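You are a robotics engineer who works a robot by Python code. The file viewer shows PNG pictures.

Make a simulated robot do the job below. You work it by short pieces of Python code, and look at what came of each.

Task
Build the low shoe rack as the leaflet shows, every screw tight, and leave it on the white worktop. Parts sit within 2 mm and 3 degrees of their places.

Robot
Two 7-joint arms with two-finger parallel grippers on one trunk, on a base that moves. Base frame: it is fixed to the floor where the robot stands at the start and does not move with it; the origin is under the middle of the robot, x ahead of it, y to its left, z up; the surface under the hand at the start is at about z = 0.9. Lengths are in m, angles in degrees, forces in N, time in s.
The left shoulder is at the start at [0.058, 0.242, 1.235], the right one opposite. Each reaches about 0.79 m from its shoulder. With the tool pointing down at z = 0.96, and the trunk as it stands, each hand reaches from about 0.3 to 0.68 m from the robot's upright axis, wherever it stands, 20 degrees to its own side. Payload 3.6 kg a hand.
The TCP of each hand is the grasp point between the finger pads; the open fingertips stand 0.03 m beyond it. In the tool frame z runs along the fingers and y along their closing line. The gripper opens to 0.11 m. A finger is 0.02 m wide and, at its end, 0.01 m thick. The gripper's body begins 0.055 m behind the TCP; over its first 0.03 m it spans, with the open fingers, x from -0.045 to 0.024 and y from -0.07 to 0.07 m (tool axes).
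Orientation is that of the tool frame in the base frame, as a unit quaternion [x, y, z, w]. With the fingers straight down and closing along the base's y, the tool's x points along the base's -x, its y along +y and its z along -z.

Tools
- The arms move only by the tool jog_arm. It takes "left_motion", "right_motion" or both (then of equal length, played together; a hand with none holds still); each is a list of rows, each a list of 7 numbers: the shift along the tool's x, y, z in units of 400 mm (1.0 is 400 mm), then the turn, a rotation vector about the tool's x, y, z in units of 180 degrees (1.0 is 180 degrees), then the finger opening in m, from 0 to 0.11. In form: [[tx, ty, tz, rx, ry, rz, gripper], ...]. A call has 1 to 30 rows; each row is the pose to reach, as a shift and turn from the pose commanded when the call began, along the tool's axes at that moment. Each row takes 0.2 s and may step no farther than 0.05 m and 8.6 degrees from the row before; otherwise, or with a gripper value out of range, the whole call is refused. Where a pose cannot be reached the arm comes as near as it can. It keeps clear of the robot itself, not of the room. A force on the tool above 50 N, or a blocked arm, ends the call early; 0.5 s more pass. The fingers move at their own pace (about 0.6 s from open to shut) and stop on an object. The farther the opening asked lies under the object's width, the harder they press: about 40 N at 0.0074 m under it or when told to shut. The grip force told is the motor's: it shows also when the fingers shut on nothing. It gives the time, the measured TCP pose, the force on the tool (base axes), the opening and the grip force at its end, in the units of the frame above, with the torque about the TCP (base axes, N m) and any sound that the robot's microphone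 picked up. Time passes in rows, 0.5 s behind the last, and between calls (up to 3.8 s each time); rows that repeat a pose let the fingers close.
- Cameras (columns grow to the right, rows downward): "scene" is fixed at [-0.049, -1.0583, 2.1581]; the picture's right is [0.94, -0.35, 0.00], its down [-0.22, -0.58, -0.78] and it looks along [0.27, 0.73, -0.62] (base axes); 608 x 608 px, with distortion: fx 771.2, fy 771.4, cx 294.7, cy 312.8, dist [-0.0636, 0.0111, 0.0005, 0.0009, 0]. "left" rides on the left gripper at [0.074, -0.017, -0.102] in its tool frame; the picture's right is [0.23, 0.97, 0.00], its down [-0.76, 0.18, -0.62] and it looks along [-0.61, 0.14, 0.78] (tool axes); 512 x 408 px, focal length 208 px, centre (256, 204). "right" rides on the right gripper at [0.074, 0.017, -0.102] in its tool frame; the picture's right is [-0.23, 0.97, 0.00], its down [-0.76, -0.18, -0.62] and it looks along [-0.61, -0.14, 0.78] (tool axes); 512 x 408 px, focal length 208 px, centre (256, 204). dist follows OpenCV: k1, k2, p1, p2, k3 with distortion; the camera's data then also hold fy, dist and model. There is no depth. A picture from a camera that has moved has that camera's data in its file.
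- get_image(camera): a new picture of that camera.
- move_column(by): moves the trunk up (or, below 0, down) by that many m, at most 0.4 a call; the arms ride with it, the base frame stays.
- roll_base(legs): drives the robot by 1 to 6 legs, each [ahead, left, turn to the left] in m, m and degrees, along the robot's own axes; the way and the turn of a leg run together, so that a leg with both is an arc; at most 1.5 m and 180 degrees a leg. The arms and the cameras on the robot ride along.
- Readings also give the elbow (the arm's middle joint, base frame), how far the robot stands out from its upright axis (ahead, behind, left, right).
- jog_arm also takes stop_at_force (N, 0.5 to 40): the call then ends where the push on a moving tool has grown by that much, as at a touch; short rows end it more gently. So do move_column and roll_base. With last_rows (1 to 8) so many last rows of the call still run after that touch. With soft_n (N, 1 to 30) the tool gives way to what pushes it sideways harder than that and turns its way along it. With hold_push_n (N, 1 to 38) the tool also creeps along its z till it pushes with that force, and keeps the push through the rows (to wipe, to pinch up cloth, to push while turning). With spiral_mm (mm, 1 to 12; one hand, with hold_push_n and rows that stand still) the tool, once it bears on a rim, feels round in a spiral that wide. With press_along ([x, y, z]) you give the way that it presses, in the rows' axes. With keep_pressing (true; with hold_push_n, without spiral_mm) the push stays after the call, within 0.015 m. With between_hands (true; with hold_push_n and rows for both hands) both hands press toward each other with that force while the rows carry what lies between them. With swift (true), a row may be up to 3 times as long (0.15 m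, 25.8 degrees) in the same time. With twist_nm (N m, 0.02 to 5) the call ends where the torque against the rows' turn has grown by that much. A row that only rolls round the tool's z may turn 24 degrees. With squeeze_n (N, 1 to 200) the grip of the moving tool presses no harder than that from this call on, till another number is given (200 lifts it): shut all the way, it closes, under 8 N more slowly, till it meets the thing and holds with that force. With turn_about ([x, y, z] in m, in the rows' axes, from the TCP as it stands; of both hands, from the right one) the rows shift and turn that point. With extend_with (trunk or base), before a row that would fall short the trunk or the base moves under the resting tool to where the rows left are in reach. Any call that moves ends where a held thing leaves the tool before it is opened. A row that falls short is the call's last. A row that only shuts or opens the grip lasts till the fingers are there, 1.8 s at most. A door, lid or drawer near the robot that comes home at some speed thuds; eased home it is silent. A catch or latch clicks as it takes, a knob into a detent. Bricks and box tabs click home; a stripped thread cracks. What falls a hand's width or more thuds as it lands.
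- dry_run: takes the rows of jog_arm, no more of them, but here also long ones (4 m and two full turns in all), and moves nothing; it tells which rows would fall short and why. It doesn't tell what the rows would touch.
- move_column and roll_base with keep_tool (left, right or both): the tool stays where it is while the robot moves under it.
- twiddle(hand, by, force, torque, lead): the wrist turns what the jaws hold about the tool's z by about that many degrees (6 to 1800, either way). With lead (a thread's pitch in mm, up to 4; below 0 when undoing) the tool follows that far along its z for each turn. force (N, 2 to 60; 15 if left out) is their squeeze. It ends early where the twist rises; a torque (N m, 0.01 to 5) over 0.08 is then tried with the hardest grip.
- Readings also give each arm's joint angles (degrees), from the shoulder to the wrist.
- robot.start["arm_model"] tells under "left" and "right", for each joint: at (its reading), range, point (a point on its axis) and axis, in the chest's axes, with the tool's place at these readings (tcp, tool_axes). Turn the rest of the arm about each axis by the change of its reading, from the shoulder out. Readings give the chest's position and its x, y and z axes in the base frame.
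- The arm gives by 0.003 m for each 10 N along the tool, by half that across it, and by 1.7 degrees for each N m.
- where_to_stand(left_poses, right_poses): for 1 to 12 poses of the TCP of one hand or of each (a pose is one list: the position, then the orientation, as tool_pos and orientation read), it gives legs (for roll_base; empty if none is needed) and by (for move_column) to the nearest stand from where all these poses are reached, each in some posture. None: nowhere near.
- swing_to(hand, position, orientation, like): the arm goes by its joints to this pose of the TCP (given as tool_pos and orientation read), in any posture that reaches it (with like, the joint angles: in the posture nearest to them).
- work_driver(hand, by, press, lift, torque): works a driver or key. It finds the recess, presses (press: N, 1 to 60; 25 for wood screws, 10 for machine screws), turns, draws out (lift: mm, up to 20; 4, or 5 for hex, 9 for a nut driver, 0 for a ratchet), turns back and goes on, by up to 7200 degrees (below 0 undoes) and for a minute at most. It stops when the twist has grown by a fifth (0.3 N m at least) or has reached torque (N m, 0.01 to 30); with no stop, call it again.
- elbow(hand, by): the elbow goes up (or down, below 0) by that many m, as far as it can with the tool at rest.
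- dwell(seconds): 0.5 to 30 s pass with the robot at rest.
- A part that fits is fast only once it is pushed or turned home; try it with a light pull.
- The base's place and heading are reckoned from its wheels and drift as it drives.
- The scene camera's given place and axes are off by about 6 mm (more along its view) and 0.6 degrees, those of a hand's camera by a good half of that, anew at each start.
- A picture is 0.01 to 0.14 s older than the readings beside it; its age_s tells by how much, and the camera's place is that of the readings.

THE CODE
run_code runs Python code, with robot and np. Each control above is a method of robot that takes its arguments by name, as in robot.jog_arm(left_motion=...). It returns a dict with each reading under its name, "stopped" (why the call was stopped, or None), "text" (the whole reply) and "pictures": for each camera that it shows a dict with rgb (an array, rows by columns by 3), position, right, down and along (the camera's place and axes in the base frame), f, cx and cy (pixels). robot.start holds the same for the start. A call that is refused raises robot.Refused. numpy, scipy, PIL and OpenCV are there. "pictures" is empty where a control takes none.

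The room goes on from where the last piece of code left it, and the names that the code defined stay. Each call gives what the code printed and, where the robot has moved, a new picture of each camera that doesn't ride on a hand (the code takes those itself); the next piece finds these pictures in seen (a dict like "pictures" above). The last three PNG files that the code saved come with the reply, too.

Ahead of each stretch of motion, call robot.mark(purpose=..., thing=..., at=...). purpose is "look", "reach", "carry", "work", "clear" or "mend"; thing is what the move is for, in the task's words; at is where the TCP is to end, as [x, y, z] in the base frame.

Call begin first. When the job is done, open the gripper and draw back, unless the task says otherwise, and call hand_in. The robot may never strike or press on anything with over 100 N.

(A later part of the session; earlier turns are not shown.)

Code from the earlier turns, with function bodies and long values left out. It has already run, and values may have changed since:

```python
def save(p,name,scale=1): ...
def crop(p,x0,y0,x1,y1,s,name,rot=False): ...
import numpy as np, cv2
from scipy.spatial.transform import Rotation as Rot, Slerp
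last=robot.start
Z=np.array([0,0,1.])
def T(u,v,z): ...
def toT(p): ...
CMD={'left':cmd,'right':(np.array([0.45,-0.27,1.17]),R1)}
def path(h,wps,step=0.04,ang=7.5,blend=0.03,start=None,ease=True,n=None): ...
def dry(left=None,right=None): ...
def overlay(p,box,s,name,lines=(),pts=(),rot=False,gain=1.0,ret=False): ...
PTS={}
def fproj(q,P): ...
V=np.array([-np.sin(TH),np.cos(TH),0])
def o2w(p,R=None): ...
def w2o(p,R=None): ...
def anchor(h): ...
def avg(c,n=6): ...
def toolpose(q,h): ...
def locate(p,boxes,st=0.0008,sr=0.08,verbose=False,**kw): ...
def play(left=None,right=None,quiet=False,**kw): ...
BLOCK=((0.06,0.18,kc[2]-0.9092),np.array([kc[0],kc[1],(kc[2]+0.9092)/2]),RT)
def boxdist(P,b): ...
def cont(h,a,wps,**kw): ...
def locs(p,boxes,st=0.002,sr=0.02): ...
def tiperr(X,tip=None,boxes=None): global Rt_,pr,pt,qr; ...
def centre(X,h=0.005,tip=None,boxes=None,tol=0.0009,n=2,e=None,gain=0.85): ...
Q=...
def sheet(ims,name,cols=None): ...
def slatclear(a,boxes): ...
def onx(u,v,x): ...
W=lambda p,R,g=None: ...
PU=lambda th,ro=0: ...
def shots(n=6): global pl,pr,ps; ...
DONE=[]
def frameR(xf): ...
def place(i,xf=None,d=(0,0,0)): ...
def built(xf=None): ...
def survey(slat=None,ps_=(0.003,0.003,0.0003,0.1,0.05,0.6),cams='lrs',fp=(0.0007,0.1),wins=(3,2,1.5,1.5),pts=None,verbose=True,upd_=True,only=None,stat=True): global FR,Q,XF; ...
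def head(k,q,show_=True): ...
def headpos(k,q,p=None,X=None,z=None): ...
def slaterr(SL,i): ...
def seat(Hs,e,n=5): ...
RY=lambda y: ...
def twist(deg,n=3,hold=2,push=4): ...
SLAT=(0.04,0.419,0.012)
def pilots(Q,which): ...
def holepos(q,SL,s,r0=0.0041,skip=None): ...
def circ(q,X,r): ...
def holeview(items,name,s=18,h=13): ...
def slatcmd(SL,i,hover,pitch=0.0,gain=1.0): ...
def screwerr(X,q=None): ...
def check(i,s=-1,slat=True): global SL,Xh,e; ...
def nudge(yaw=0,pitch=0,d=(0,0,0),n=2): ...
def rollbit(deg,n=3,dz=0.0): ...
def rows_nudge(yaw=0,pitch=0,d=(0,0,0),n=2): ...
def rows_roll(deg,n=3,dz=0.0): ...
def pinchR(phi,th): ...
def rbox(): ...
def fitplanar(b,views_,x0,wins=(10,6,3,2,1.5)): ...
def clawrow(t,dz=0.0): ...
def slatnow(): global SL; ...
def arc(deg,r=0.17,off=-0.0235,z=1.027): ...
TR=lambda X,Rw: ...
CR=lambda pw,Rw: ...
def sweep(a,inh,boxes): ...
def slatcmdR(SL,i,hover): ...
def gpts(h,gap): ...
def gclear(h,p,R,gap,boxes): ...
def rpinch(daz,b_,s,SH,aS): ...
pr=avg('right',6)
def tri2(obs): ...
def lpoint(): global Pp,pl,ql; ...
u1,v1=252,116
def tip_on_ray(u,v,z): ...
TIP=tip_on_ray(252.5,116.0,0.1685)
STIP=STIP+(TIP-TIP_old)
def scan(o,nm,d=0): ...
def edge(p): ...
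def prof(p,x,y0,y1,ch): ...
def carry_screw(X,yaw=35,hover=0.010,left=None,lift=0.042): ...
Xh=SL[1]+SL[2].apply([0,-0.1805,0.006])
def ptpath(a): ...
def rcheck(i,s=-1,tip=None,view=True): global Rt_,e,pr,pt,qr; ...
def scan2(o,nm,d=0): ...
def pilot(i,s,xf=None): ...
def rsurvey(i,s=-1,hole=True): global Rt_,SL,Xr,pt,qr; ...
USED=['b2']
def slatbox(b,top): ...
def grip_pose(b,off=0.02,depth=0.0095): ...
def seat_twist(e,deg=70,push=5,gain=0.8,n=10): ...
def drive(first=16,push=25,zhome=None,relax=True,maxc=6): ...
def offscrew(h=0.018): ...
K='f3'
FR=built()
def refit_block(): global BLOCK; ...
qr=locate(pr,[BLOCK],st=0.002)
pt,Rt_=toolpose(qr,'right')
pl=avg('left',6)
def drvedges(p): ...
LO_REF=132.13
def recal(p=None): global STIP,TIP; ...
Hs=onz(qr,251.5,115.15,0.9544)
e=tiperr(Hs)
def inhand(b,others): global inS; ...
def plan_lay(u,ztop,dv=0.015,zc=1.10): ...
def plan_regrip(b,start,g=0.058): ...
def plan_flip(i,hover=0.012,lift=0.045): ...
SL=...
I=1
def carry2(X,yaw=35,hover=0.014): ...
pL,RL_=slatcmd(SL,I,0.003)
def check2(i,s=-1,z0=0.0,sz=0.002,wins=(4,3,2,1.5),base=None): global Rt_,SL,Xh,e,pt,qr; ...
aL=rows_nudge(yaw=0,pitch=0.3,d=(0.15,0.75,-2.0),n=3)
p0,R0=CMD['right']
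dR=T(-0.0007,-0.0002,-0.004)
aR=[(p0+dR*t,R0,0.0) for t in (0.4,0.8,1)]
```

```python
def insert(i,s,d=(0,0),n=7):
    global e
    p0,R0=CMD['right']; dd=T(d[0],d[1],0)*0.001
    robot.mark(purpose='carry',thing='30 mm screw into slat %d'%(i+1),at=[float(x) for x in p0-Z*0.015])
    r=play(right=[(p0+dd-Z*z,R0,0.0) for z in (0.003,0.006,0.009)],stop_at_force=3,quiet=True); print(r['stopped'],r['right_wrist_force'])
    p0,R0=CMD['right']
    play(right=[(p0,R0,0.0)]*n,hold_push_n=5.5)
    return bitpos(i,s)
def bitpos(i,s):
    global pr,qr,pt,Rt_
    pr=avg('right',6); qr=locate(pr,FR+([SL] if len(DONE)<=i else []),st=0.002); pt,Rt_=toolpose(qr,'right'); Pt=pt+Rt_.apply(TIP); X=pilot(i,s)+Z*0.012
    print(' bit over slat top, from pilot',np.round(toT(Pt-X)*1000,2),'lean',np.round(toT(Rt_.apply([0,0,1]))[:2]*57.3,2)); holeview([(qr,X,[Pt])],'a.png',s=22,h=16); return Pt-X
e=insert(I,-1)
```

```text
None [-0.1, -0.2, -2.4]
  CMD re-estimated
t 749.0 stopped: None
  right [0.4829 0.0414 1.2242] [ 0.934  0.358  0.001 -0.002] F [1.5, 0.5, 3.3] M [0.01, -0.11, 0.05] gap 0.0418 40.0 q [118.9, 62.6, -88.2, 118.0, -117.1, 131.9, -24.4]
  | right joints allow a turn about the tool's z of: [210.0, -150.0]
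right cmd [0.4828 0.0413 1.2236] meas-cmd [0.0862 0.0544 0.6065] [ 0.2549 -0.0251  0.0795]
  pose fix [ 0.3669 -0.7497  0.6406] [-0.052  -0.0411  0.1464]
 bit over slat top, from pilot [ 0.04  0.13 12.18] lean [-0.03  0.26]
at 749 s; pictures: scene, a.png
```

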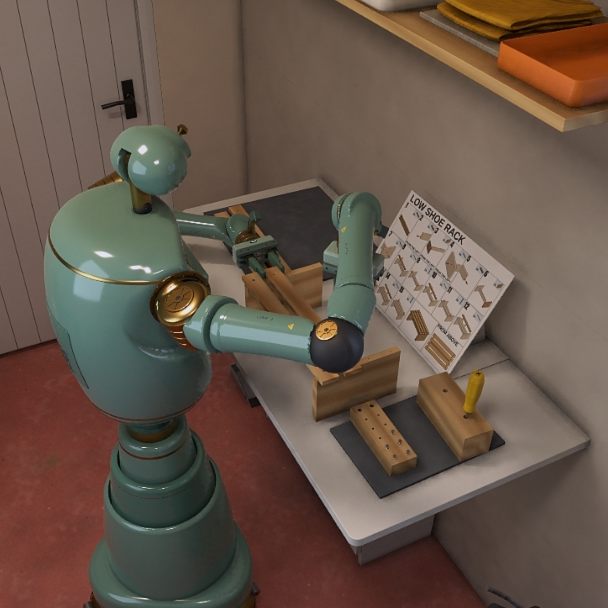

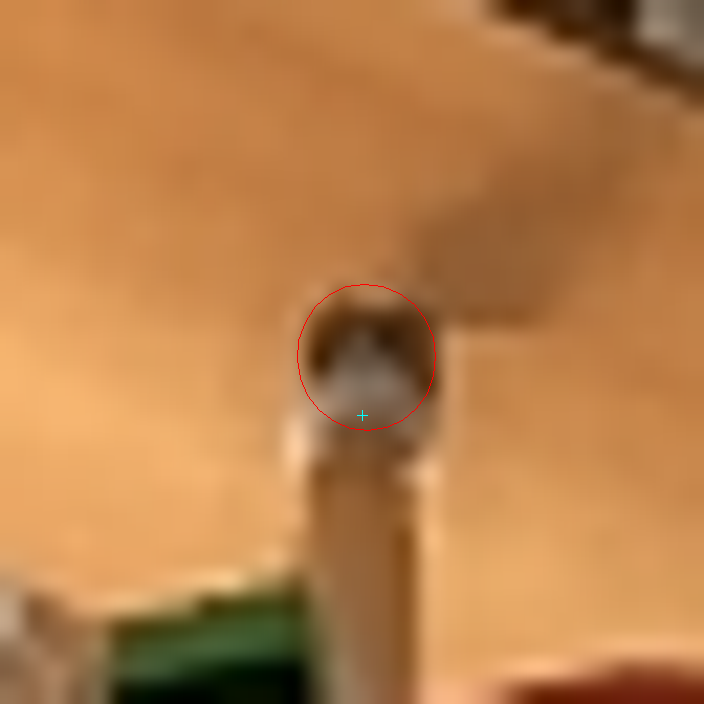

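```python
def drive(first=18,push=27,maxc=7,need=0.013):
    p0,R0=CMD['right']; zs=[last['right_tool_pos'][2]]; still=0
    for k in range(maxc):
        p0=CMD['right'][0]
        r=play(right=[(p0,R0,0.0)]*(first if k==0 else 3),hold_push_n=push,quiet=True)
        z=r['right_tool_pos'][2]; zs.append(z); ex=[l for l in r['text'].split('\n') if l.startswith(('heard','stopped'))]; Mz=r['right_moment'][2]
        print('  t',r['time'],'sunk %.1f'%((zs[0]-z)*1000),'F',r['right_wrist_force'],'M',r['right_moment'],'left F',r['left_wrist_force'],r['left_moment'],ex)
        still=still+1 if zs[-2]-z<0.0009 else 0
        if r['stopped'] or ex or (k==0 and zs[0]-z<0.003) or Mz>=0.56 or still>=2: break
    return zs[0]-z
robot.mark(purpose='work',thing='drive right screw of slat 2',at=[float(x) for x in CMD['right'][0]-Z*0.014])
s=drive()
play(right=offscrew(0.022)); anchor('right')
out=check2(I,z0=0.0,sz=0.0007,base=SL,wins=(3,2,1.5)); recal()
```

```text
CMD re-estimated
  t 753.4 sunk 10.8 F [0.8, -0.8, 21.2] M [-0.1, -0.08, 0.38] left F [0.7, -1.4, 2.7] [0.09, 0.05, 0.04] []
  CMD re-estimated
  t 754.5 sunk 13.5 F [1.0, -1.4, 19.9] M [-0.3, -0.16, 0.44] left F [0.4, -0.7, 3.2] [0.09, 0.05, 0.01] []
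  CMD re-estimated
  t 755.5 sunk 15.1 F [1.4, -0.8, 21.9] M [-0.35, -0.12, 0.47] left F [1.6, -1.7, 3.6] [0.26, 0.12, -0.07] []
  CMD re-estimated
  t 756.5 sunk 15.3 F [1.1, -1.5, 23.5] M [-0.38, -0.13, 0.69] left F [0.8, -0.3, 4.3] [0.11, 0.05, -0.1] []
t 758.2 stopped: None
  right [0.4848 0.0415 1.2211] [ 0.934  0.357  0.    -0.002] F [0.0, -0.9, -4.1] M [0.02, -0.04, -0.02] gap 0.0418 39.6 q [118.4, 62.6, -88.3, 117.8, -117.4, 131.8, -24.5]
  | right joints allow a turn about the tool's z of: [210.0, -150.0]
right cmd [0.481  0.0425 1.2238] meas-cmd [ 3.8203 -1.0387 -2.7472] [ 0.2141  0.0819 -0.0275]
 frame [-0.12  0.11] -0.105  slat [-0.3   0.94 -0.05] [-0.    0.05 -0.08] sd [0.25 0.27 0.18]  pn [[-0.2, -2.0, -1.2], [1.0, 0.1, 1.6], [-1.0, -0.8, 1.2]]
 left hole [ 0.17  0.39 -0.06]  right hole [-0.29  0.39 -0.04]  rot [-0.    0.05 -0.07]
 point-hole [  1.03  -1.22 -16.6 ]  bit-hole [ 1.56 -1.31 10.4 ]  bit-pilot [ 1.28 -0.91] lean [-0.21  0.17]
  pilot l 2 1 [179.89 170.11] off [-0.18 -0.14  0.  ]
  pilot l 3 1 [ 97.42 154.78] off [-0.19 -0.08  0.  ]
  pilot r 2 -1 [269.05  64.09] off [0.2  0.03 0.  ]
  pilot r 3 -1 [291.62   3.74] off [ 0.08 -0.05  0.  ]
  edge -1.32 TIP [-0.0002  0.0002  0.1687]
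at 758 s; pictures: scene, a.png
```

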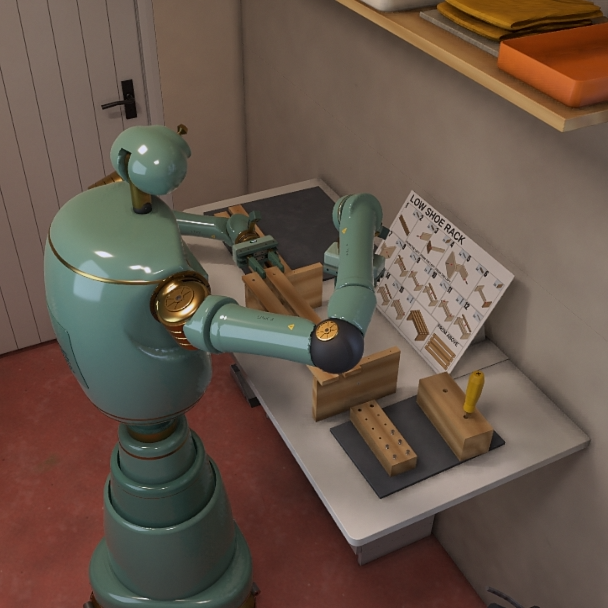

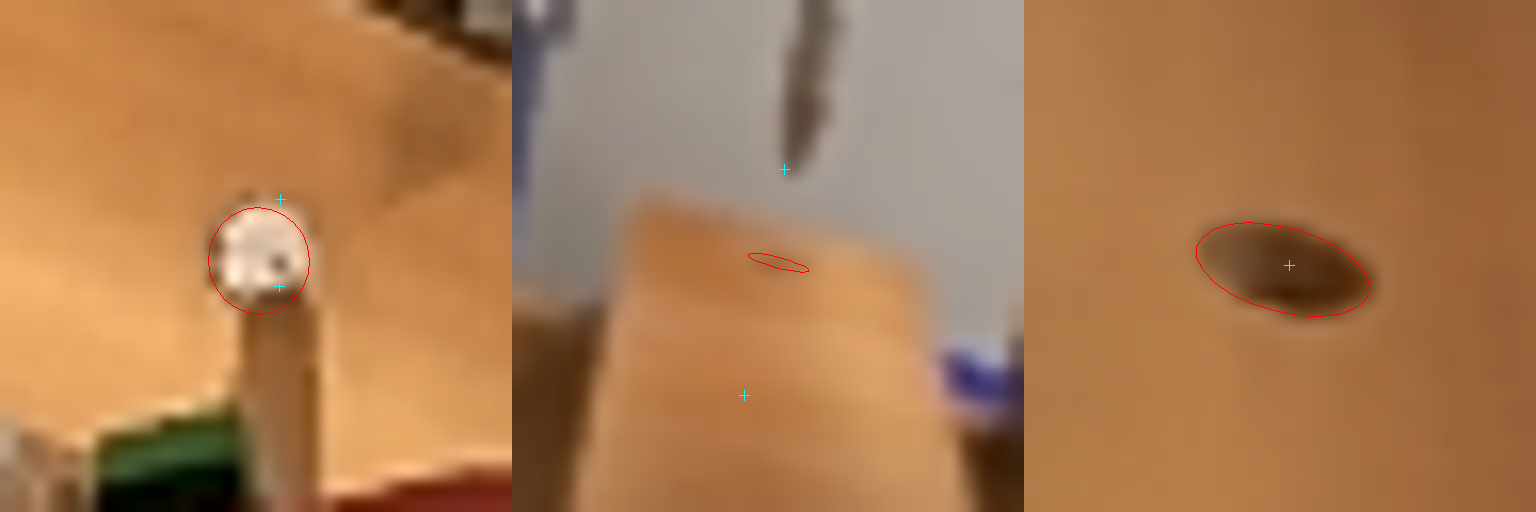

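```python
def to_block(k,yaw=5,left=None):
    global K,Hs,e,pr,qr,pt,Rt_
    K=k; Hs=PTS[k].copy(); Hs[2]=0.9544; Rw=RY(yaw); p0,R0=CMD['right']; pw=o2w(p0); tg=Hs+Z*0.017-Rw.apply(TIP)
    zc=1.068+TIP[2]; v0=pw@V; wps=[]
    if v0>0.05: wps+=[W(pw*[1,1,0]+Z*zc-V*0.015,o2w(p0,R0)[1],0.0)]
    f=np.clip((v0+0.06)/(v0-tg@V),0,1); wps+=[W((pw+(tg-pw)*f)*[1,1,0]+Z*zc,Rot.from_rotvec(Rw.as_rotvec()) if v0>0.05 else None or Rw,0.0),W(tg+Z*0.035,Rw,0.0),W(tg,Rw,0.0)]
    a=path('right',wps,step=0.036,blend=0.018)
    print(' clearance',min(min(boxdist((o2w(p)+o2w(p,R)[1].apply(TIP))[None],b).min() for b in FR+[SL]) for p,R,g in a).round(3),len(a))
    robot.mark(purpose='reach',thing='30 mm screw in the block',at=[float(x) for x in a[-1][0]])
    play(right=a,left=left)
    pr=avg('right',6); qr=locate(pr,[BLOCK],st=0.002); recal(); TIP[2]=0.1695; Hs=headpos(k,qr); pt,Rt_=toolpose(qr,'right'); e=pt+Rt_.apply(TIP)-Hs; print(' tip-head',np.round(toT(e)*1000,2))
    overlay(qr,(u1-20,v1-20,u1+20,v1+25),18,'a.png',pts=fproj(qr,np.array([Hs,pt+Rt_.apply(TIP)])),gain=1.0)
def recal(p=None):
    global TIP,STIP
    d=drvedges(pr if p is None else p)[0]-LO_REF
    TIP=tip_on_ray(252.45,116.0+0.9*d,0.1695); STIP=TIP+[-0.0003,-0.0002,0.0272]; print('  edge',round(d,2),'TIP',TIP.round(4))
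to_block('b3')
```

```text
clearance 0.012 10
t 760.8 stopped: None
  right [ 0.5294 -0.1022  1.1395] [ 0.995  0.104  0.001 -0.001] F [0.3, 0.2, -2.9] M [0.0, 0.01, -0.06] gap 0.0418 40.0 q [109.8, 78.9, -94.4, 107.0, -126.5, 122.3, -18.4]
  | right joints allow a turn about the tool's z of: [190.0, -150.0]
right cmd [ 0.5306 -0.1029  1.1401] meas-cmd [-1.2222  0.657  -0.6   ] [ 0.1258 -0.1021  0.0701]
  pose fix [ 1.1287 -0.2764  1.234 ] [ 0.0093 -0.0111  0.0362]
  edge -1.29 TIP [-0.0006  0.0001  0.1695]
  head b3 px [251.88 110.14] r 3.92 n 24 off [1.1  0.04 0.33]
 tip-head [-1.64 -0.67 15.84]
at 761 s; pictures: scene, a.png
```

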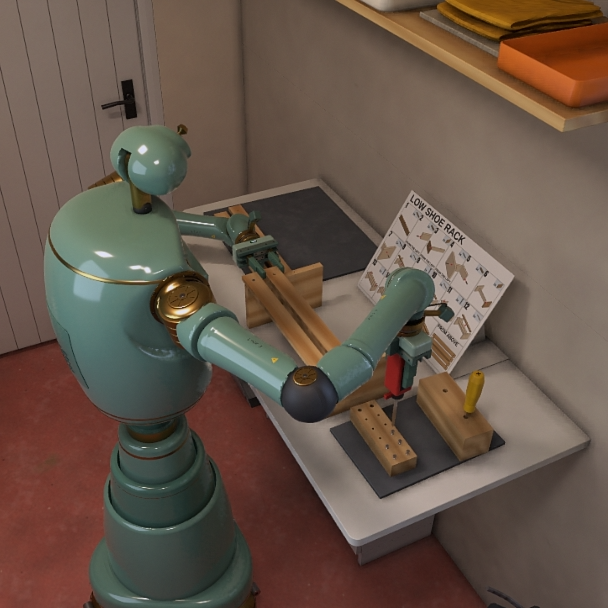

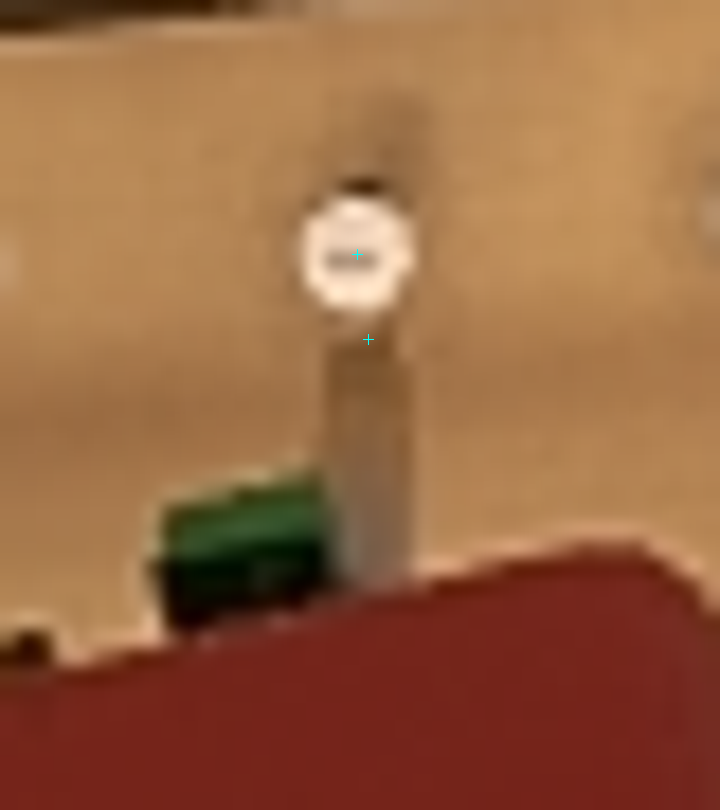

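```python
def pick(e,deg=75):
    p0,R0=CMD['right']
    robot.mark(purpose='work',thing='bit into the screw head',at=[float(x) for x in p0-e])
    play(right=[(p0-np.r_[0.85*e[:2]*min(1,1.5*t),(e[2]-0.003)*t],R0,0.0) for t in (0.4,0.8,1)],quiet=True)
    e=tiperr(Hs)
    if np.hypot(*e[:2])>0.0019: e=centre(Hs,h=0.003,e=e,n=1,gain=0.75)
    if np.hypot(*e[:2])<0.0019:
        seat_twist(e,deg=deg,gain=0.85,push=6); e=tiperr(Hs)
    overlay(qr,(u1-20,v1-20,u1+20,v1+25),18,'a.png',pts=fproj(qr,np.array([Hs,pt+Rt_.apply(TIP)])),gain=1.0); return e
e=pick(e)
```

```text
pose fix [ 0.6281 -2.0425  1.3996] [-0.0048 -0.0038  0.0453]
tip - target [-0.36 -0.39  3.4 ]
  CMD re-estimated
t 764.9 stopped: None
  right [ 0.5304 -0.1     1.1198] [0.725 0.689 0.002 0.   ] F [-0.4, -0.3, 3.3] M [-0.01, 0.0, 0.02] gap 0.0418 39.7 q [109.2, 79.0, -96.9, 107.5, -124.9, 117.7, -90.8]
  | right joints allow a turn about the tool's z of: [270.0, -80.0]
right cmd [ 0.5304 -0.1004  1.1199] meas-cmd [-0.0387  0.4455 -0.1008] [ 0.1575 -0.1664  0.2192]
  pose fix [ 1.4005 -1.2699  1.5195] [-0.0044 -0.015  -0.0145]
tip - target [ 0.8   0.2  -0.34]
at 765 s; pictures: scene, a.png
```

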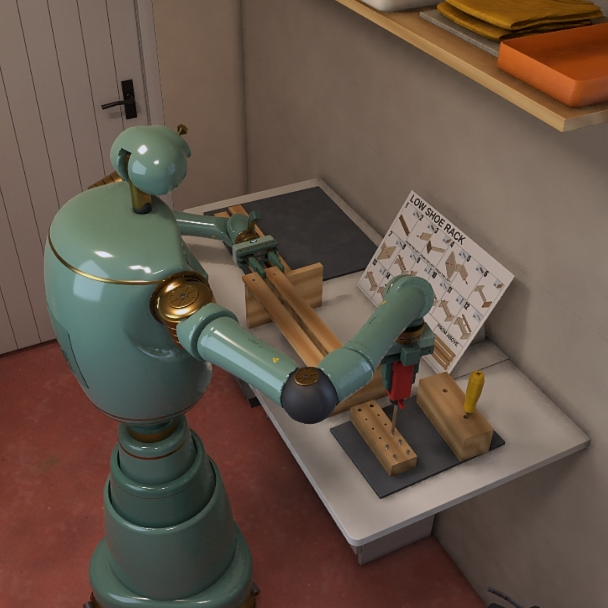

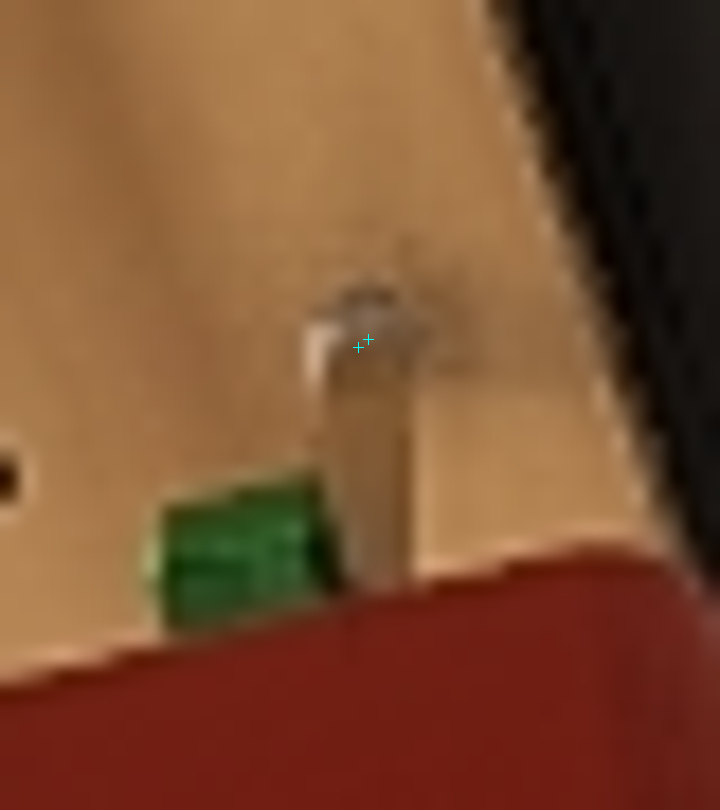

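```python
twist(-55,n=7,push=7); e=tiperr(Hs)
ps=avg('scene',6); qs=locs(ps,[BLOCK]); P_=np.array([pt+Rt_.apply(TIP),Hs]); u2,v2=fproj(qs,P_)[0]
ims=[overlay(qr,(232,96,272,141),18,None,pts=fproj(qr,P_),ret=True,gain=1.0),overlay(qs,(int(u2)-20,int(v2)-30,int(u2)+20,int(v2)+15),18,None,pts=fproj(qs,P_),ret=True,gain=1.4)]
sheet(ims,'a.png')
```

```text
CMD re-estimated
t 767.1 stopped: None
  right [ 0.5308 -0.1004  1.1206] [ 0.962  0.273 -0.001  0.   ] F [-0.1, 0.6, 3.0] M [-0.02, 0.02, 0.03] gap 0.0418 39.6 q [103.9, 78.9, -91.0, 107.4, -126.8, 119.5, -36.3]
  | right joints allow a turn about the tool's z of: [210.0, -140.0]
right cmd [ 0.531  -0.1009  1.12  ] meas-cmd [-0.1644  0.5431  0.5758] [-0.0315  0.1102 -0.1778]
  pose fix [ 0.459  -0.7723  0.8121] [ 0.0037 -0.0089  0.0455]
tip - target [ 0.3   0.44 -1.84]
  view 0 box 0 e0:13:+0.48 e1:15:+0.05 e3:15:-0.18 e4:44:-0.20 e5:36:+0.22 e7:44:-0.01 e8:9:-0.01 e9:9:-0.15 e10:9:+0.13
  scene fix [-0.6192 -1.011   0.5065]
at 769 s; pictures: scene, a.png
```

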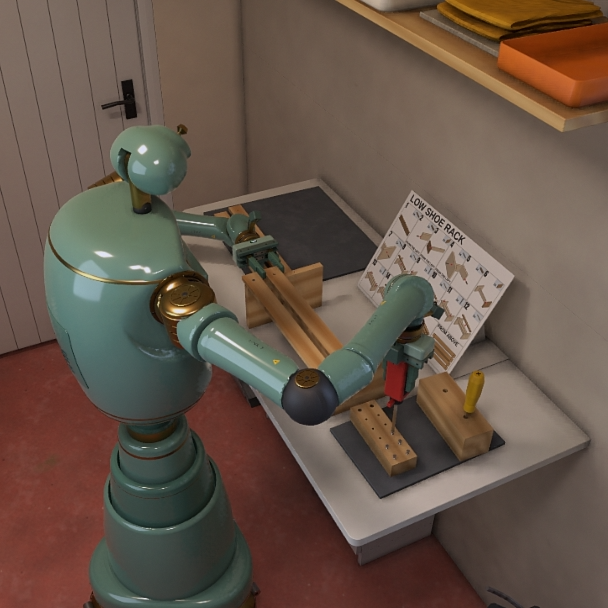

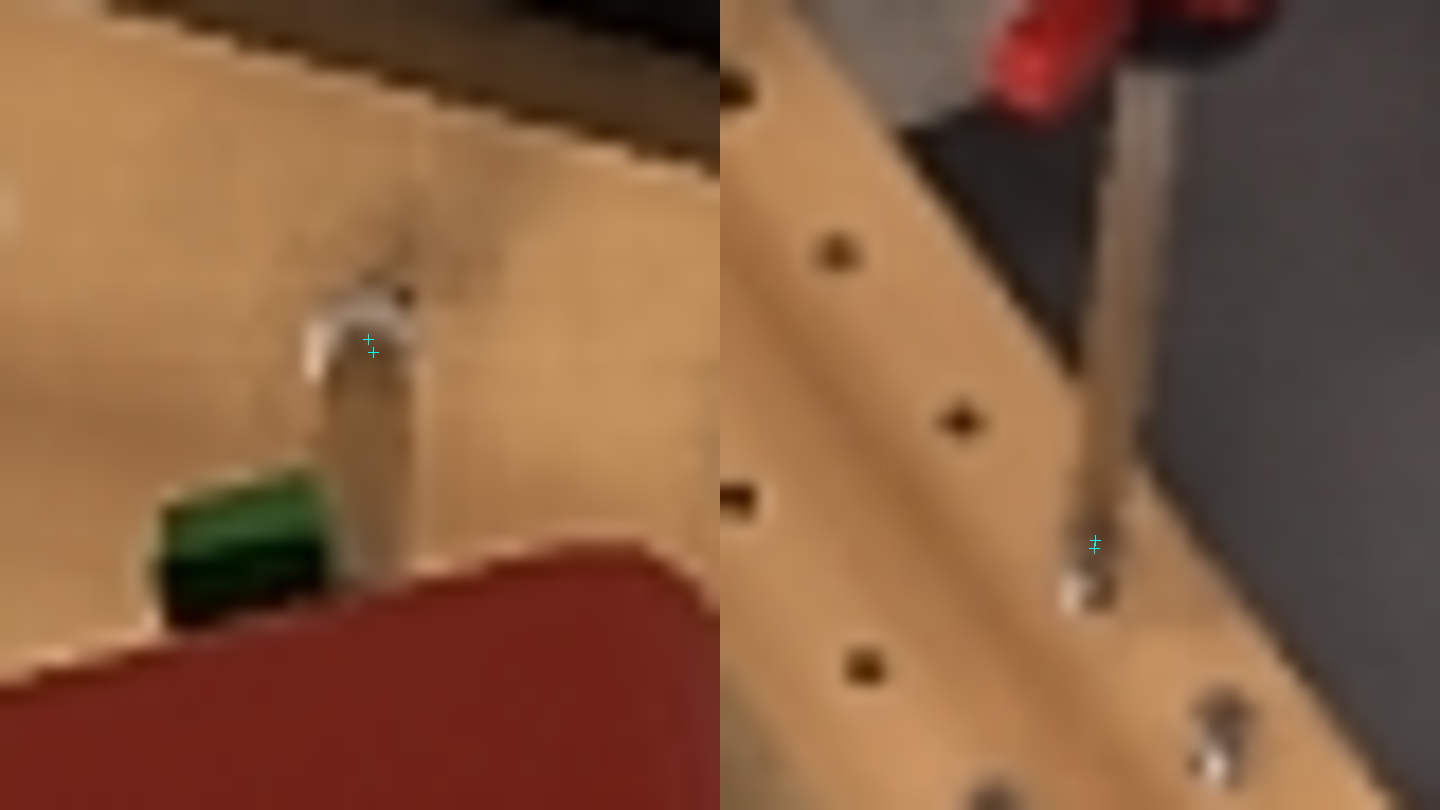

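```python
USED.append(K)
def carry3(X,yaw=35,hover=0.008,lift=0.042,zc=1.068):
    p0,R0=CMD['right']; Rw=RY(yaw); pw=o2w(p0); tgt=X+Z*hover-Rw.apply(STIP); d=(tgt-pw)*[1,1,0]; n=d/np.linalg.norm(d); zt=zc+STIP[2]
    a=path('right',[(p0+Z*lift,R0,0.0)],step=0.016,ease=True)
    a=cont('right',a,[W(pw*[1,1,0]+Z*(zt-0.012)+n*0.035,o2w(p0,R0)[1],0.0),W(pw*[1,1,0]+Z*zt+n*0.075,None or Rw,0.0),W(tgt*[1,1,0]+Z*zt-0.025*n,Rw,0.0),W(tgt,Rw,0.0)],step=0.032,blend=0.014)
    print(' screw clearance',min(o[1] for o in ptpath(a)[:-1]),len(a)); return a
aR=carry3(pilot(I,1)+Z*0.012,yaw=35)
dry(right=aR)
robot.mark(purpose='carry',thing='30 mm screw to the left hole of slat 2',at=[float(x) for x in aR[-1][0]])
play(right=aR)
out=check2(I,s=1,z0=0.0,sz=0.0005,base=SL,wins=(2,1.5,1.5)); save(pl,'b.png',2)
```

```text
screw clearance 0.016 24
every row is in reach
t 776.6 stopped: None
  right [0.4415 0.3996 1.246 ] [0.934 0.356 0.    0.   ] F [0.9, -1.1, -3.5] M [-0.01, -0.01, 0.0] gap 0.0418 39.9 q [109.2, -3.1, -73.3, 82.6, -128.9, 136.6, 3.8]
  | right joints allow a turn about the tool's z of: [190.0, -180.0]
right cmd [0.4426 0.3994 1.2475] meas-cmd [-1.1136  0.2404 -1.4624] [ 0.      0.     -0.1346]
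 frame [ 0.23 -0.02] 0.036  slat [0.64 0.03 0.1 ] [-0.04  0.04  0.04] sd [0.26 0.33 0.16]  pn [[0.4, -1.3, 0.6], [1.6, -2.0, 1.2], [-1.4, -1.2, 1.7]]
 left hole [ 0.56  0.46 -0.02]  right hole [0.15 0.46 0.22]  rot [-0.04  0.04 -0.06]
 point-hole [-0.38 -2.38  7.83]  bit-hole [-0.01 -2.38 35.03]  bit-pilot [ 0.68 -1.92] lean [-0.01  0.03]
  pilot l 2 1 [180.38 170.19] off [-0.06 -0.23  0.  ]
  pilot l 3 1 [ 97.63 154.94] off [ 0.05 -0.07  0.  ]
at 777 s; pictures: scene, a.png, b.png
```

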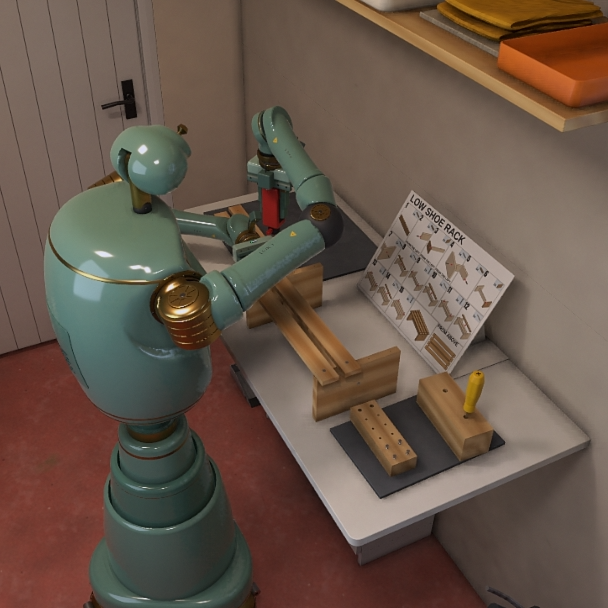

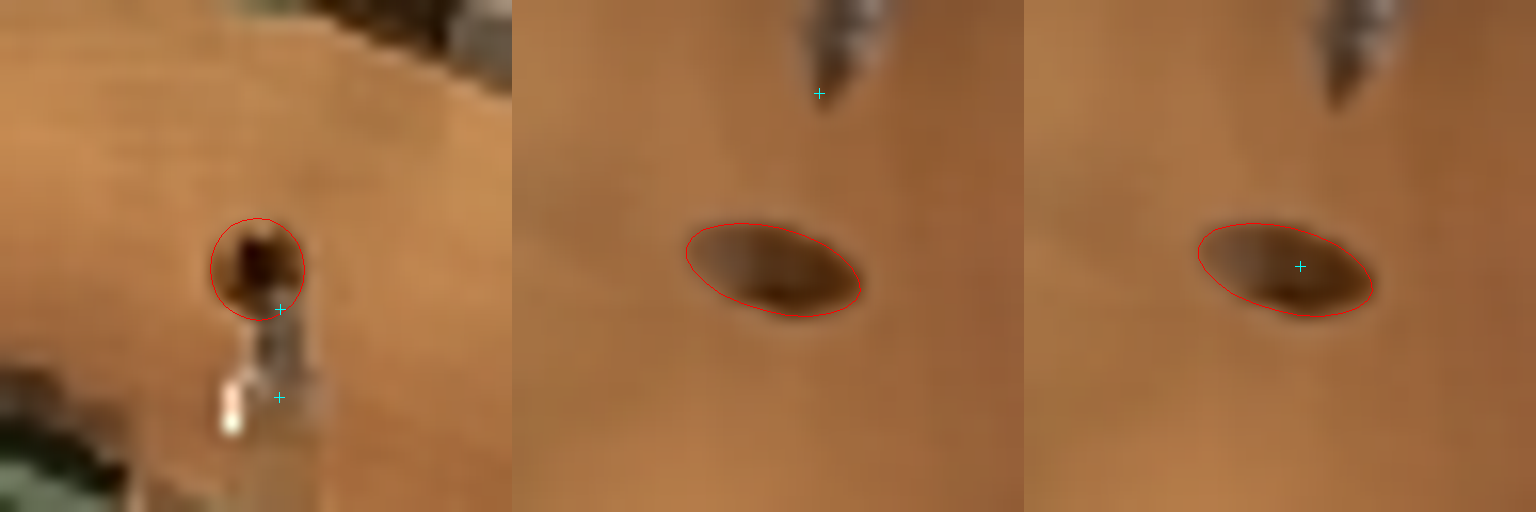

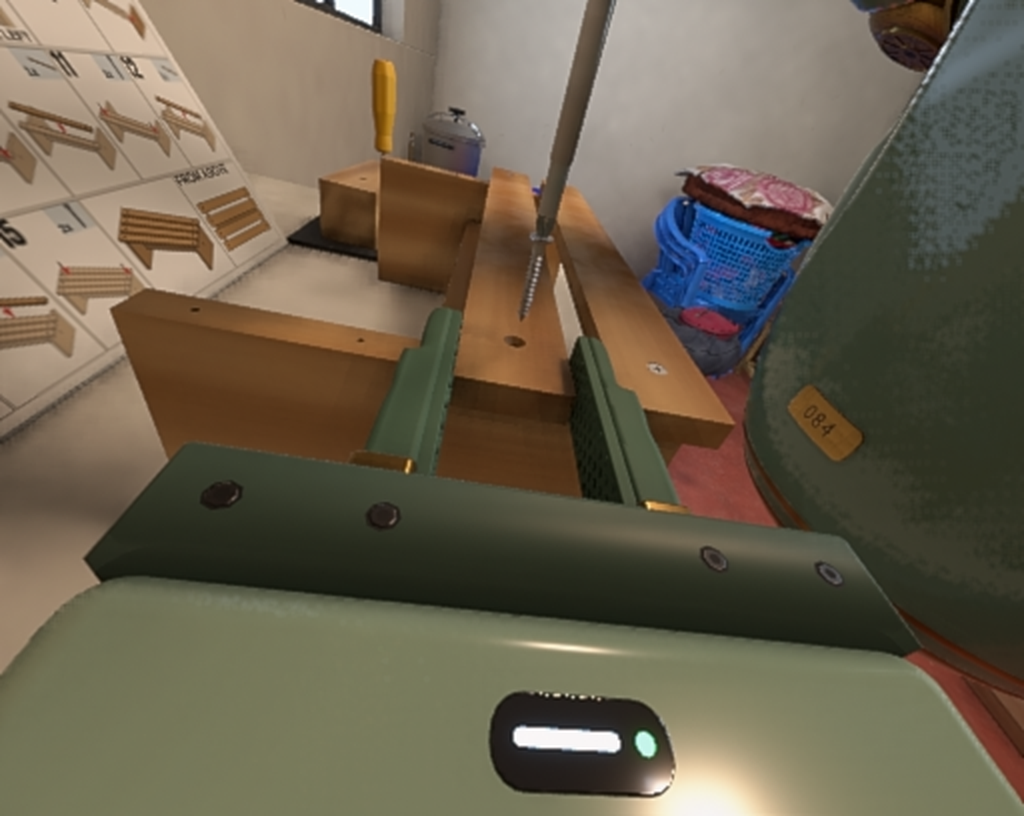

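```python
def to_mouth(i,s,e,h=0.0012):
    global pl,pr,qr,pt,Rt_
    p0,R0=CMD['right']; Xh=SL[1]+SL[2].apply([0,s*0.1805,0.006]); off=(pilot(i,s)-Xh)*[0.4,0.4,0]; d=np.r_[-0.9*(e-off)[:2],h-e[2]]
    play(right=[(p0+d*[min(1,1.5*t),min(1,1.5*t),t],R0,0.0) for t in (0.4,0.8,1)],quiet=True)
    pr=avg('right',6); qr=locate(pr,FR+[SL],st=0.002); pt,Rt_=toolpose(qr,'right'); P=pt+Rt_.apply(STIP); e=P-Xh; print(' point-hole',np.round(toT(e)*1000,2))
    pl=avg('left',4); holeview([(qr,Xh,[P]),(dict(Q[0],rgb=pl['rgb']),Xh,[P])],'b.png',s=20,h=16); return e-off
e=to_mouth(I,1,e)
if np.hypot(*e[:2])<0.0014:
    d=-0.7*toT(e)[:2]*1000; e=insert(I,1,d=d)
    pl=avg('left',4); crop(pl,220,100,300,200,9,'c.png')
```

```text
pose fix [ 1.2276 -2.0141  1.3128] [ 0.0303 -0.0122  0.0727]
 point-hole [ 0.83 -0.32  2.09]
None [0.7, -0.7, -2.9]
  CMD re-estimated
t 780.3 stopped: None
  right [0.4437 0.4028 1.2242] [0.934 0.356 0.    0.   ] F [0.1, 0.9, 2.3] M [0.01, -0.07, 0.01] gap 0.0418 40.1 q [105.8, -3.2, -73.1, 84.3, -131.9, 136.2, 4.8]
  | right joints allow a turn about the tool's z of: [180.0, -180.0]
right cmd [0.4436 0.4018 1.2233] meas-cmd [0.0671 1.0348 0.9109] [ 0.      0.     -0.1346]
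  pose fix [ 0.8372 -1.7636  1.7474] [ 0.0442 -0.0119  0.0128]
 bit over slat top, from pilot [ 2.36  0.33 13.25] lean [0.08 0.09]
at 780 s; pictures: scene, b.png, a.png, c.png
```

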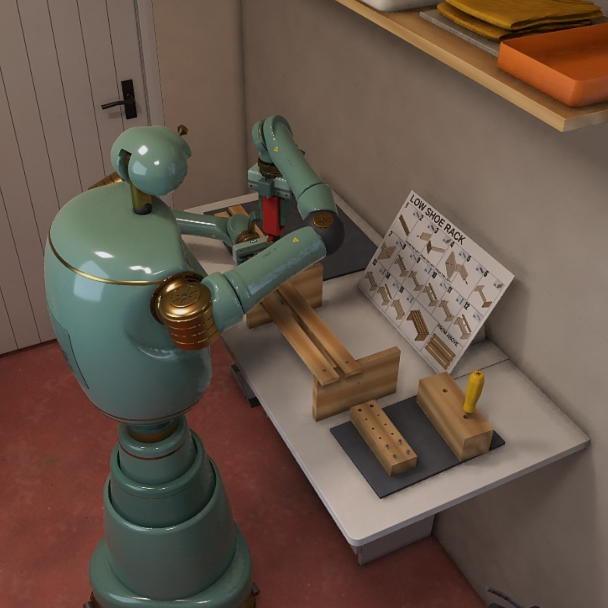

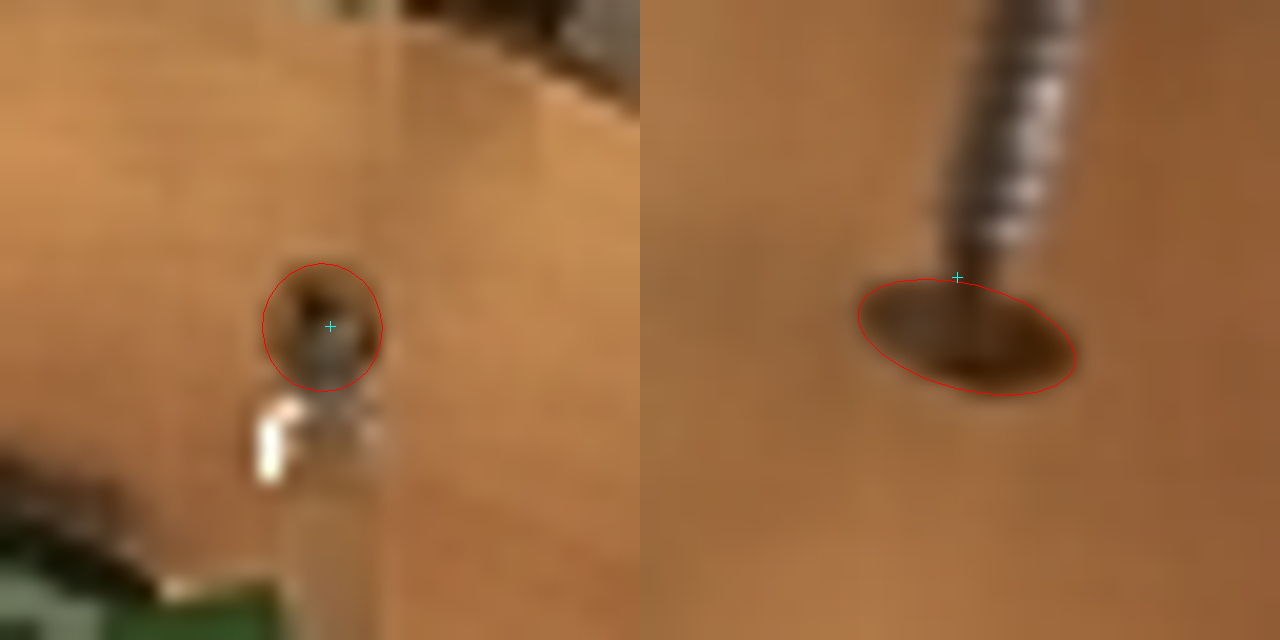

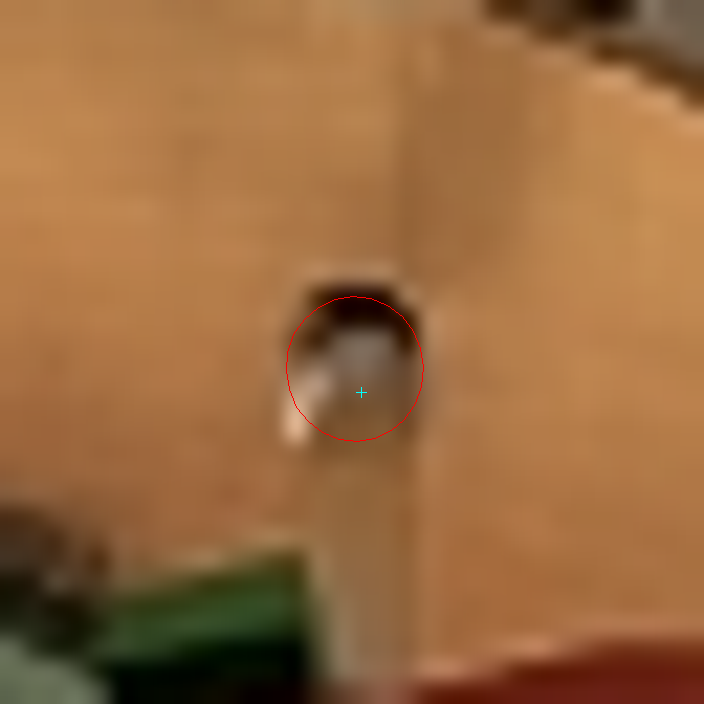

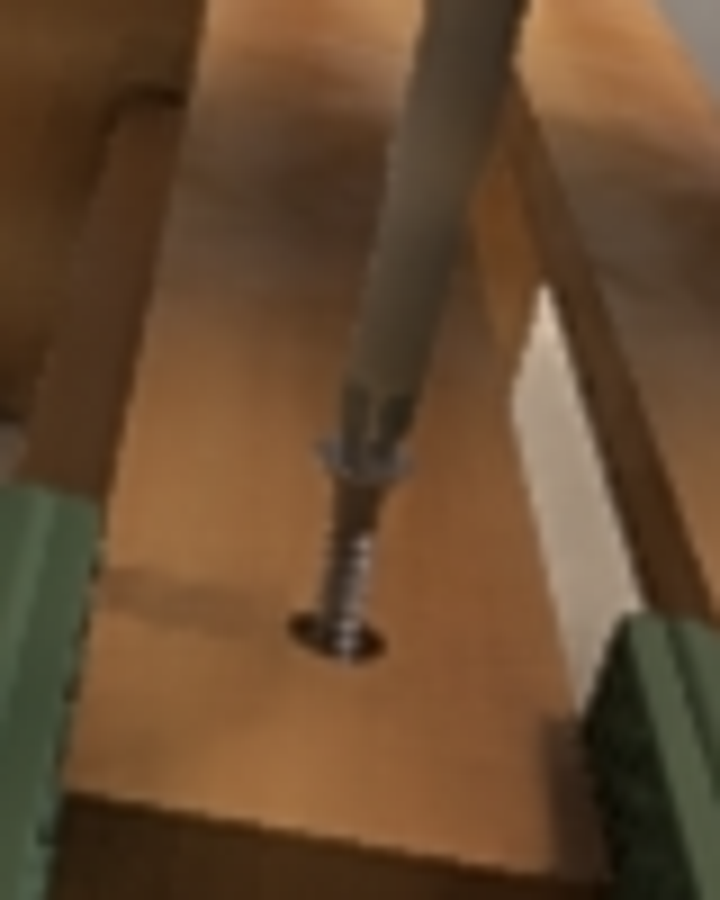

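```python
def upright(i,s,e):
    p0,R0=CMD['right']; d=-np.r_[0.85*e[:2],0]
    play(right=[(p0+d*t,R0,0.0) for t in (0.5,1,1)],hold_push_n=5.5,quiet=True); return bitpos(i,s)
def finish(i,s,e):
    if np.hypot(*e[:2])>0.001: e=upright(i,s,e)
    if np.hypot(*e[:2])>0.0016 or e[2]>0.0148: print('not ready'); return False
    robot.mark(purpose='work',thing='drive %s screw of slat %d'%('left' if s>0 else 'right',i+1),at=[float(x) for x in CMD['right'][0]-Z*0.014])
    d=drive(); play(right=offscrew(0.022)); anchor('right'); return d
ok=finish(I,1,e)
if ok:
    out=check2(I,s=1,z0=0.0,sz=0.0005,base=SL,wins=(2,1.5,1.5)); recal(); crop(pl,220,100,340,200,9,'c.png')
```

```text
CMD re-estimated
  pose fix [ 1.2711 -1.2271  2.1673] [ 0.0127  0.0193 -0.012 ]
 bit over slat top, from pilot [ 0.25 -0.18 13.63] lean [0.13 0.23]
  CMD re-estimated
  t 785.1 sunk 10.9 F [0.8, 0.4, 18.6] M [-0.01, -0.14, 0.36] left F [0.4, 0.5, 3.3] [-0.08, 0.06, -0.15] []
  CMD re-estimated
  t 786.2 sunk 11.8 F [1.5, -0.9, 22.2] M [-0.04, -0.1, 0.55] left F [2.0, 1.2, 2.3] [-0.22, -0.02, -0.08] []
  CMD re-estimated
  t 787.3 sunk 14.3 F [1.1, -1.3, 23.0] M [-0.06, -0.17, 0.62] left F [-0.7, 0.1, 2.6] [-0.32, -0.06, -0.1] []
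t 788.4 stopped: None
  right [0.4404 0.4013 1.221 ] [0.934 0.356 0.    0.   ] F [0.3, 0.3, -4.2] M [-0.02, 0.03, 0.03] gap 0.0418 40.6 q [105.7, -3.0, -73.5, 85.1, -131.1, 135.5, 5.9]
  | right joints allow a turn about the tool's z of: [180.0, -180.0]
right cmd [0.4399 0.4008 1.2238] meas-cmd [ 0.4782  0.5308 -2.7994] [ 0.      0.     -0.1346]
 frame [0.21 0.1 ] -0.054  slat [-0.44  0.18  0.1 ] [-0.04  0.03  0.08] sd [0.27 0.33 0.16]  pn [[-1.0, -1.0, -0.7], [1.9, -2.0, 2.1], [-1.4, -1.3, 1.8]]
 left hole [-0.5   0.51 -0.02]  right hole [-0.08  0.51  0.23]  rot [-0.04  0.03  0.07]
 point-hole [ -1.08  -0.89 -16.82]  bit-hole [-0.66 -0.87 10.38]  bit-pilot [-1.03 -0.35] lean [-0.12 -0.02]
  pilot l 2 1 [179.04 169.92] off [-0.25 -0.08  0.  ]
  pilot l 3 1 [ 96.19 154.23] off [ 0.13 -0.32  0.  ]
  edge -1.19 TIP [-0.0007  0.0001  0.1695]
at 788 s; pictures: scene, a.png, c.png
```

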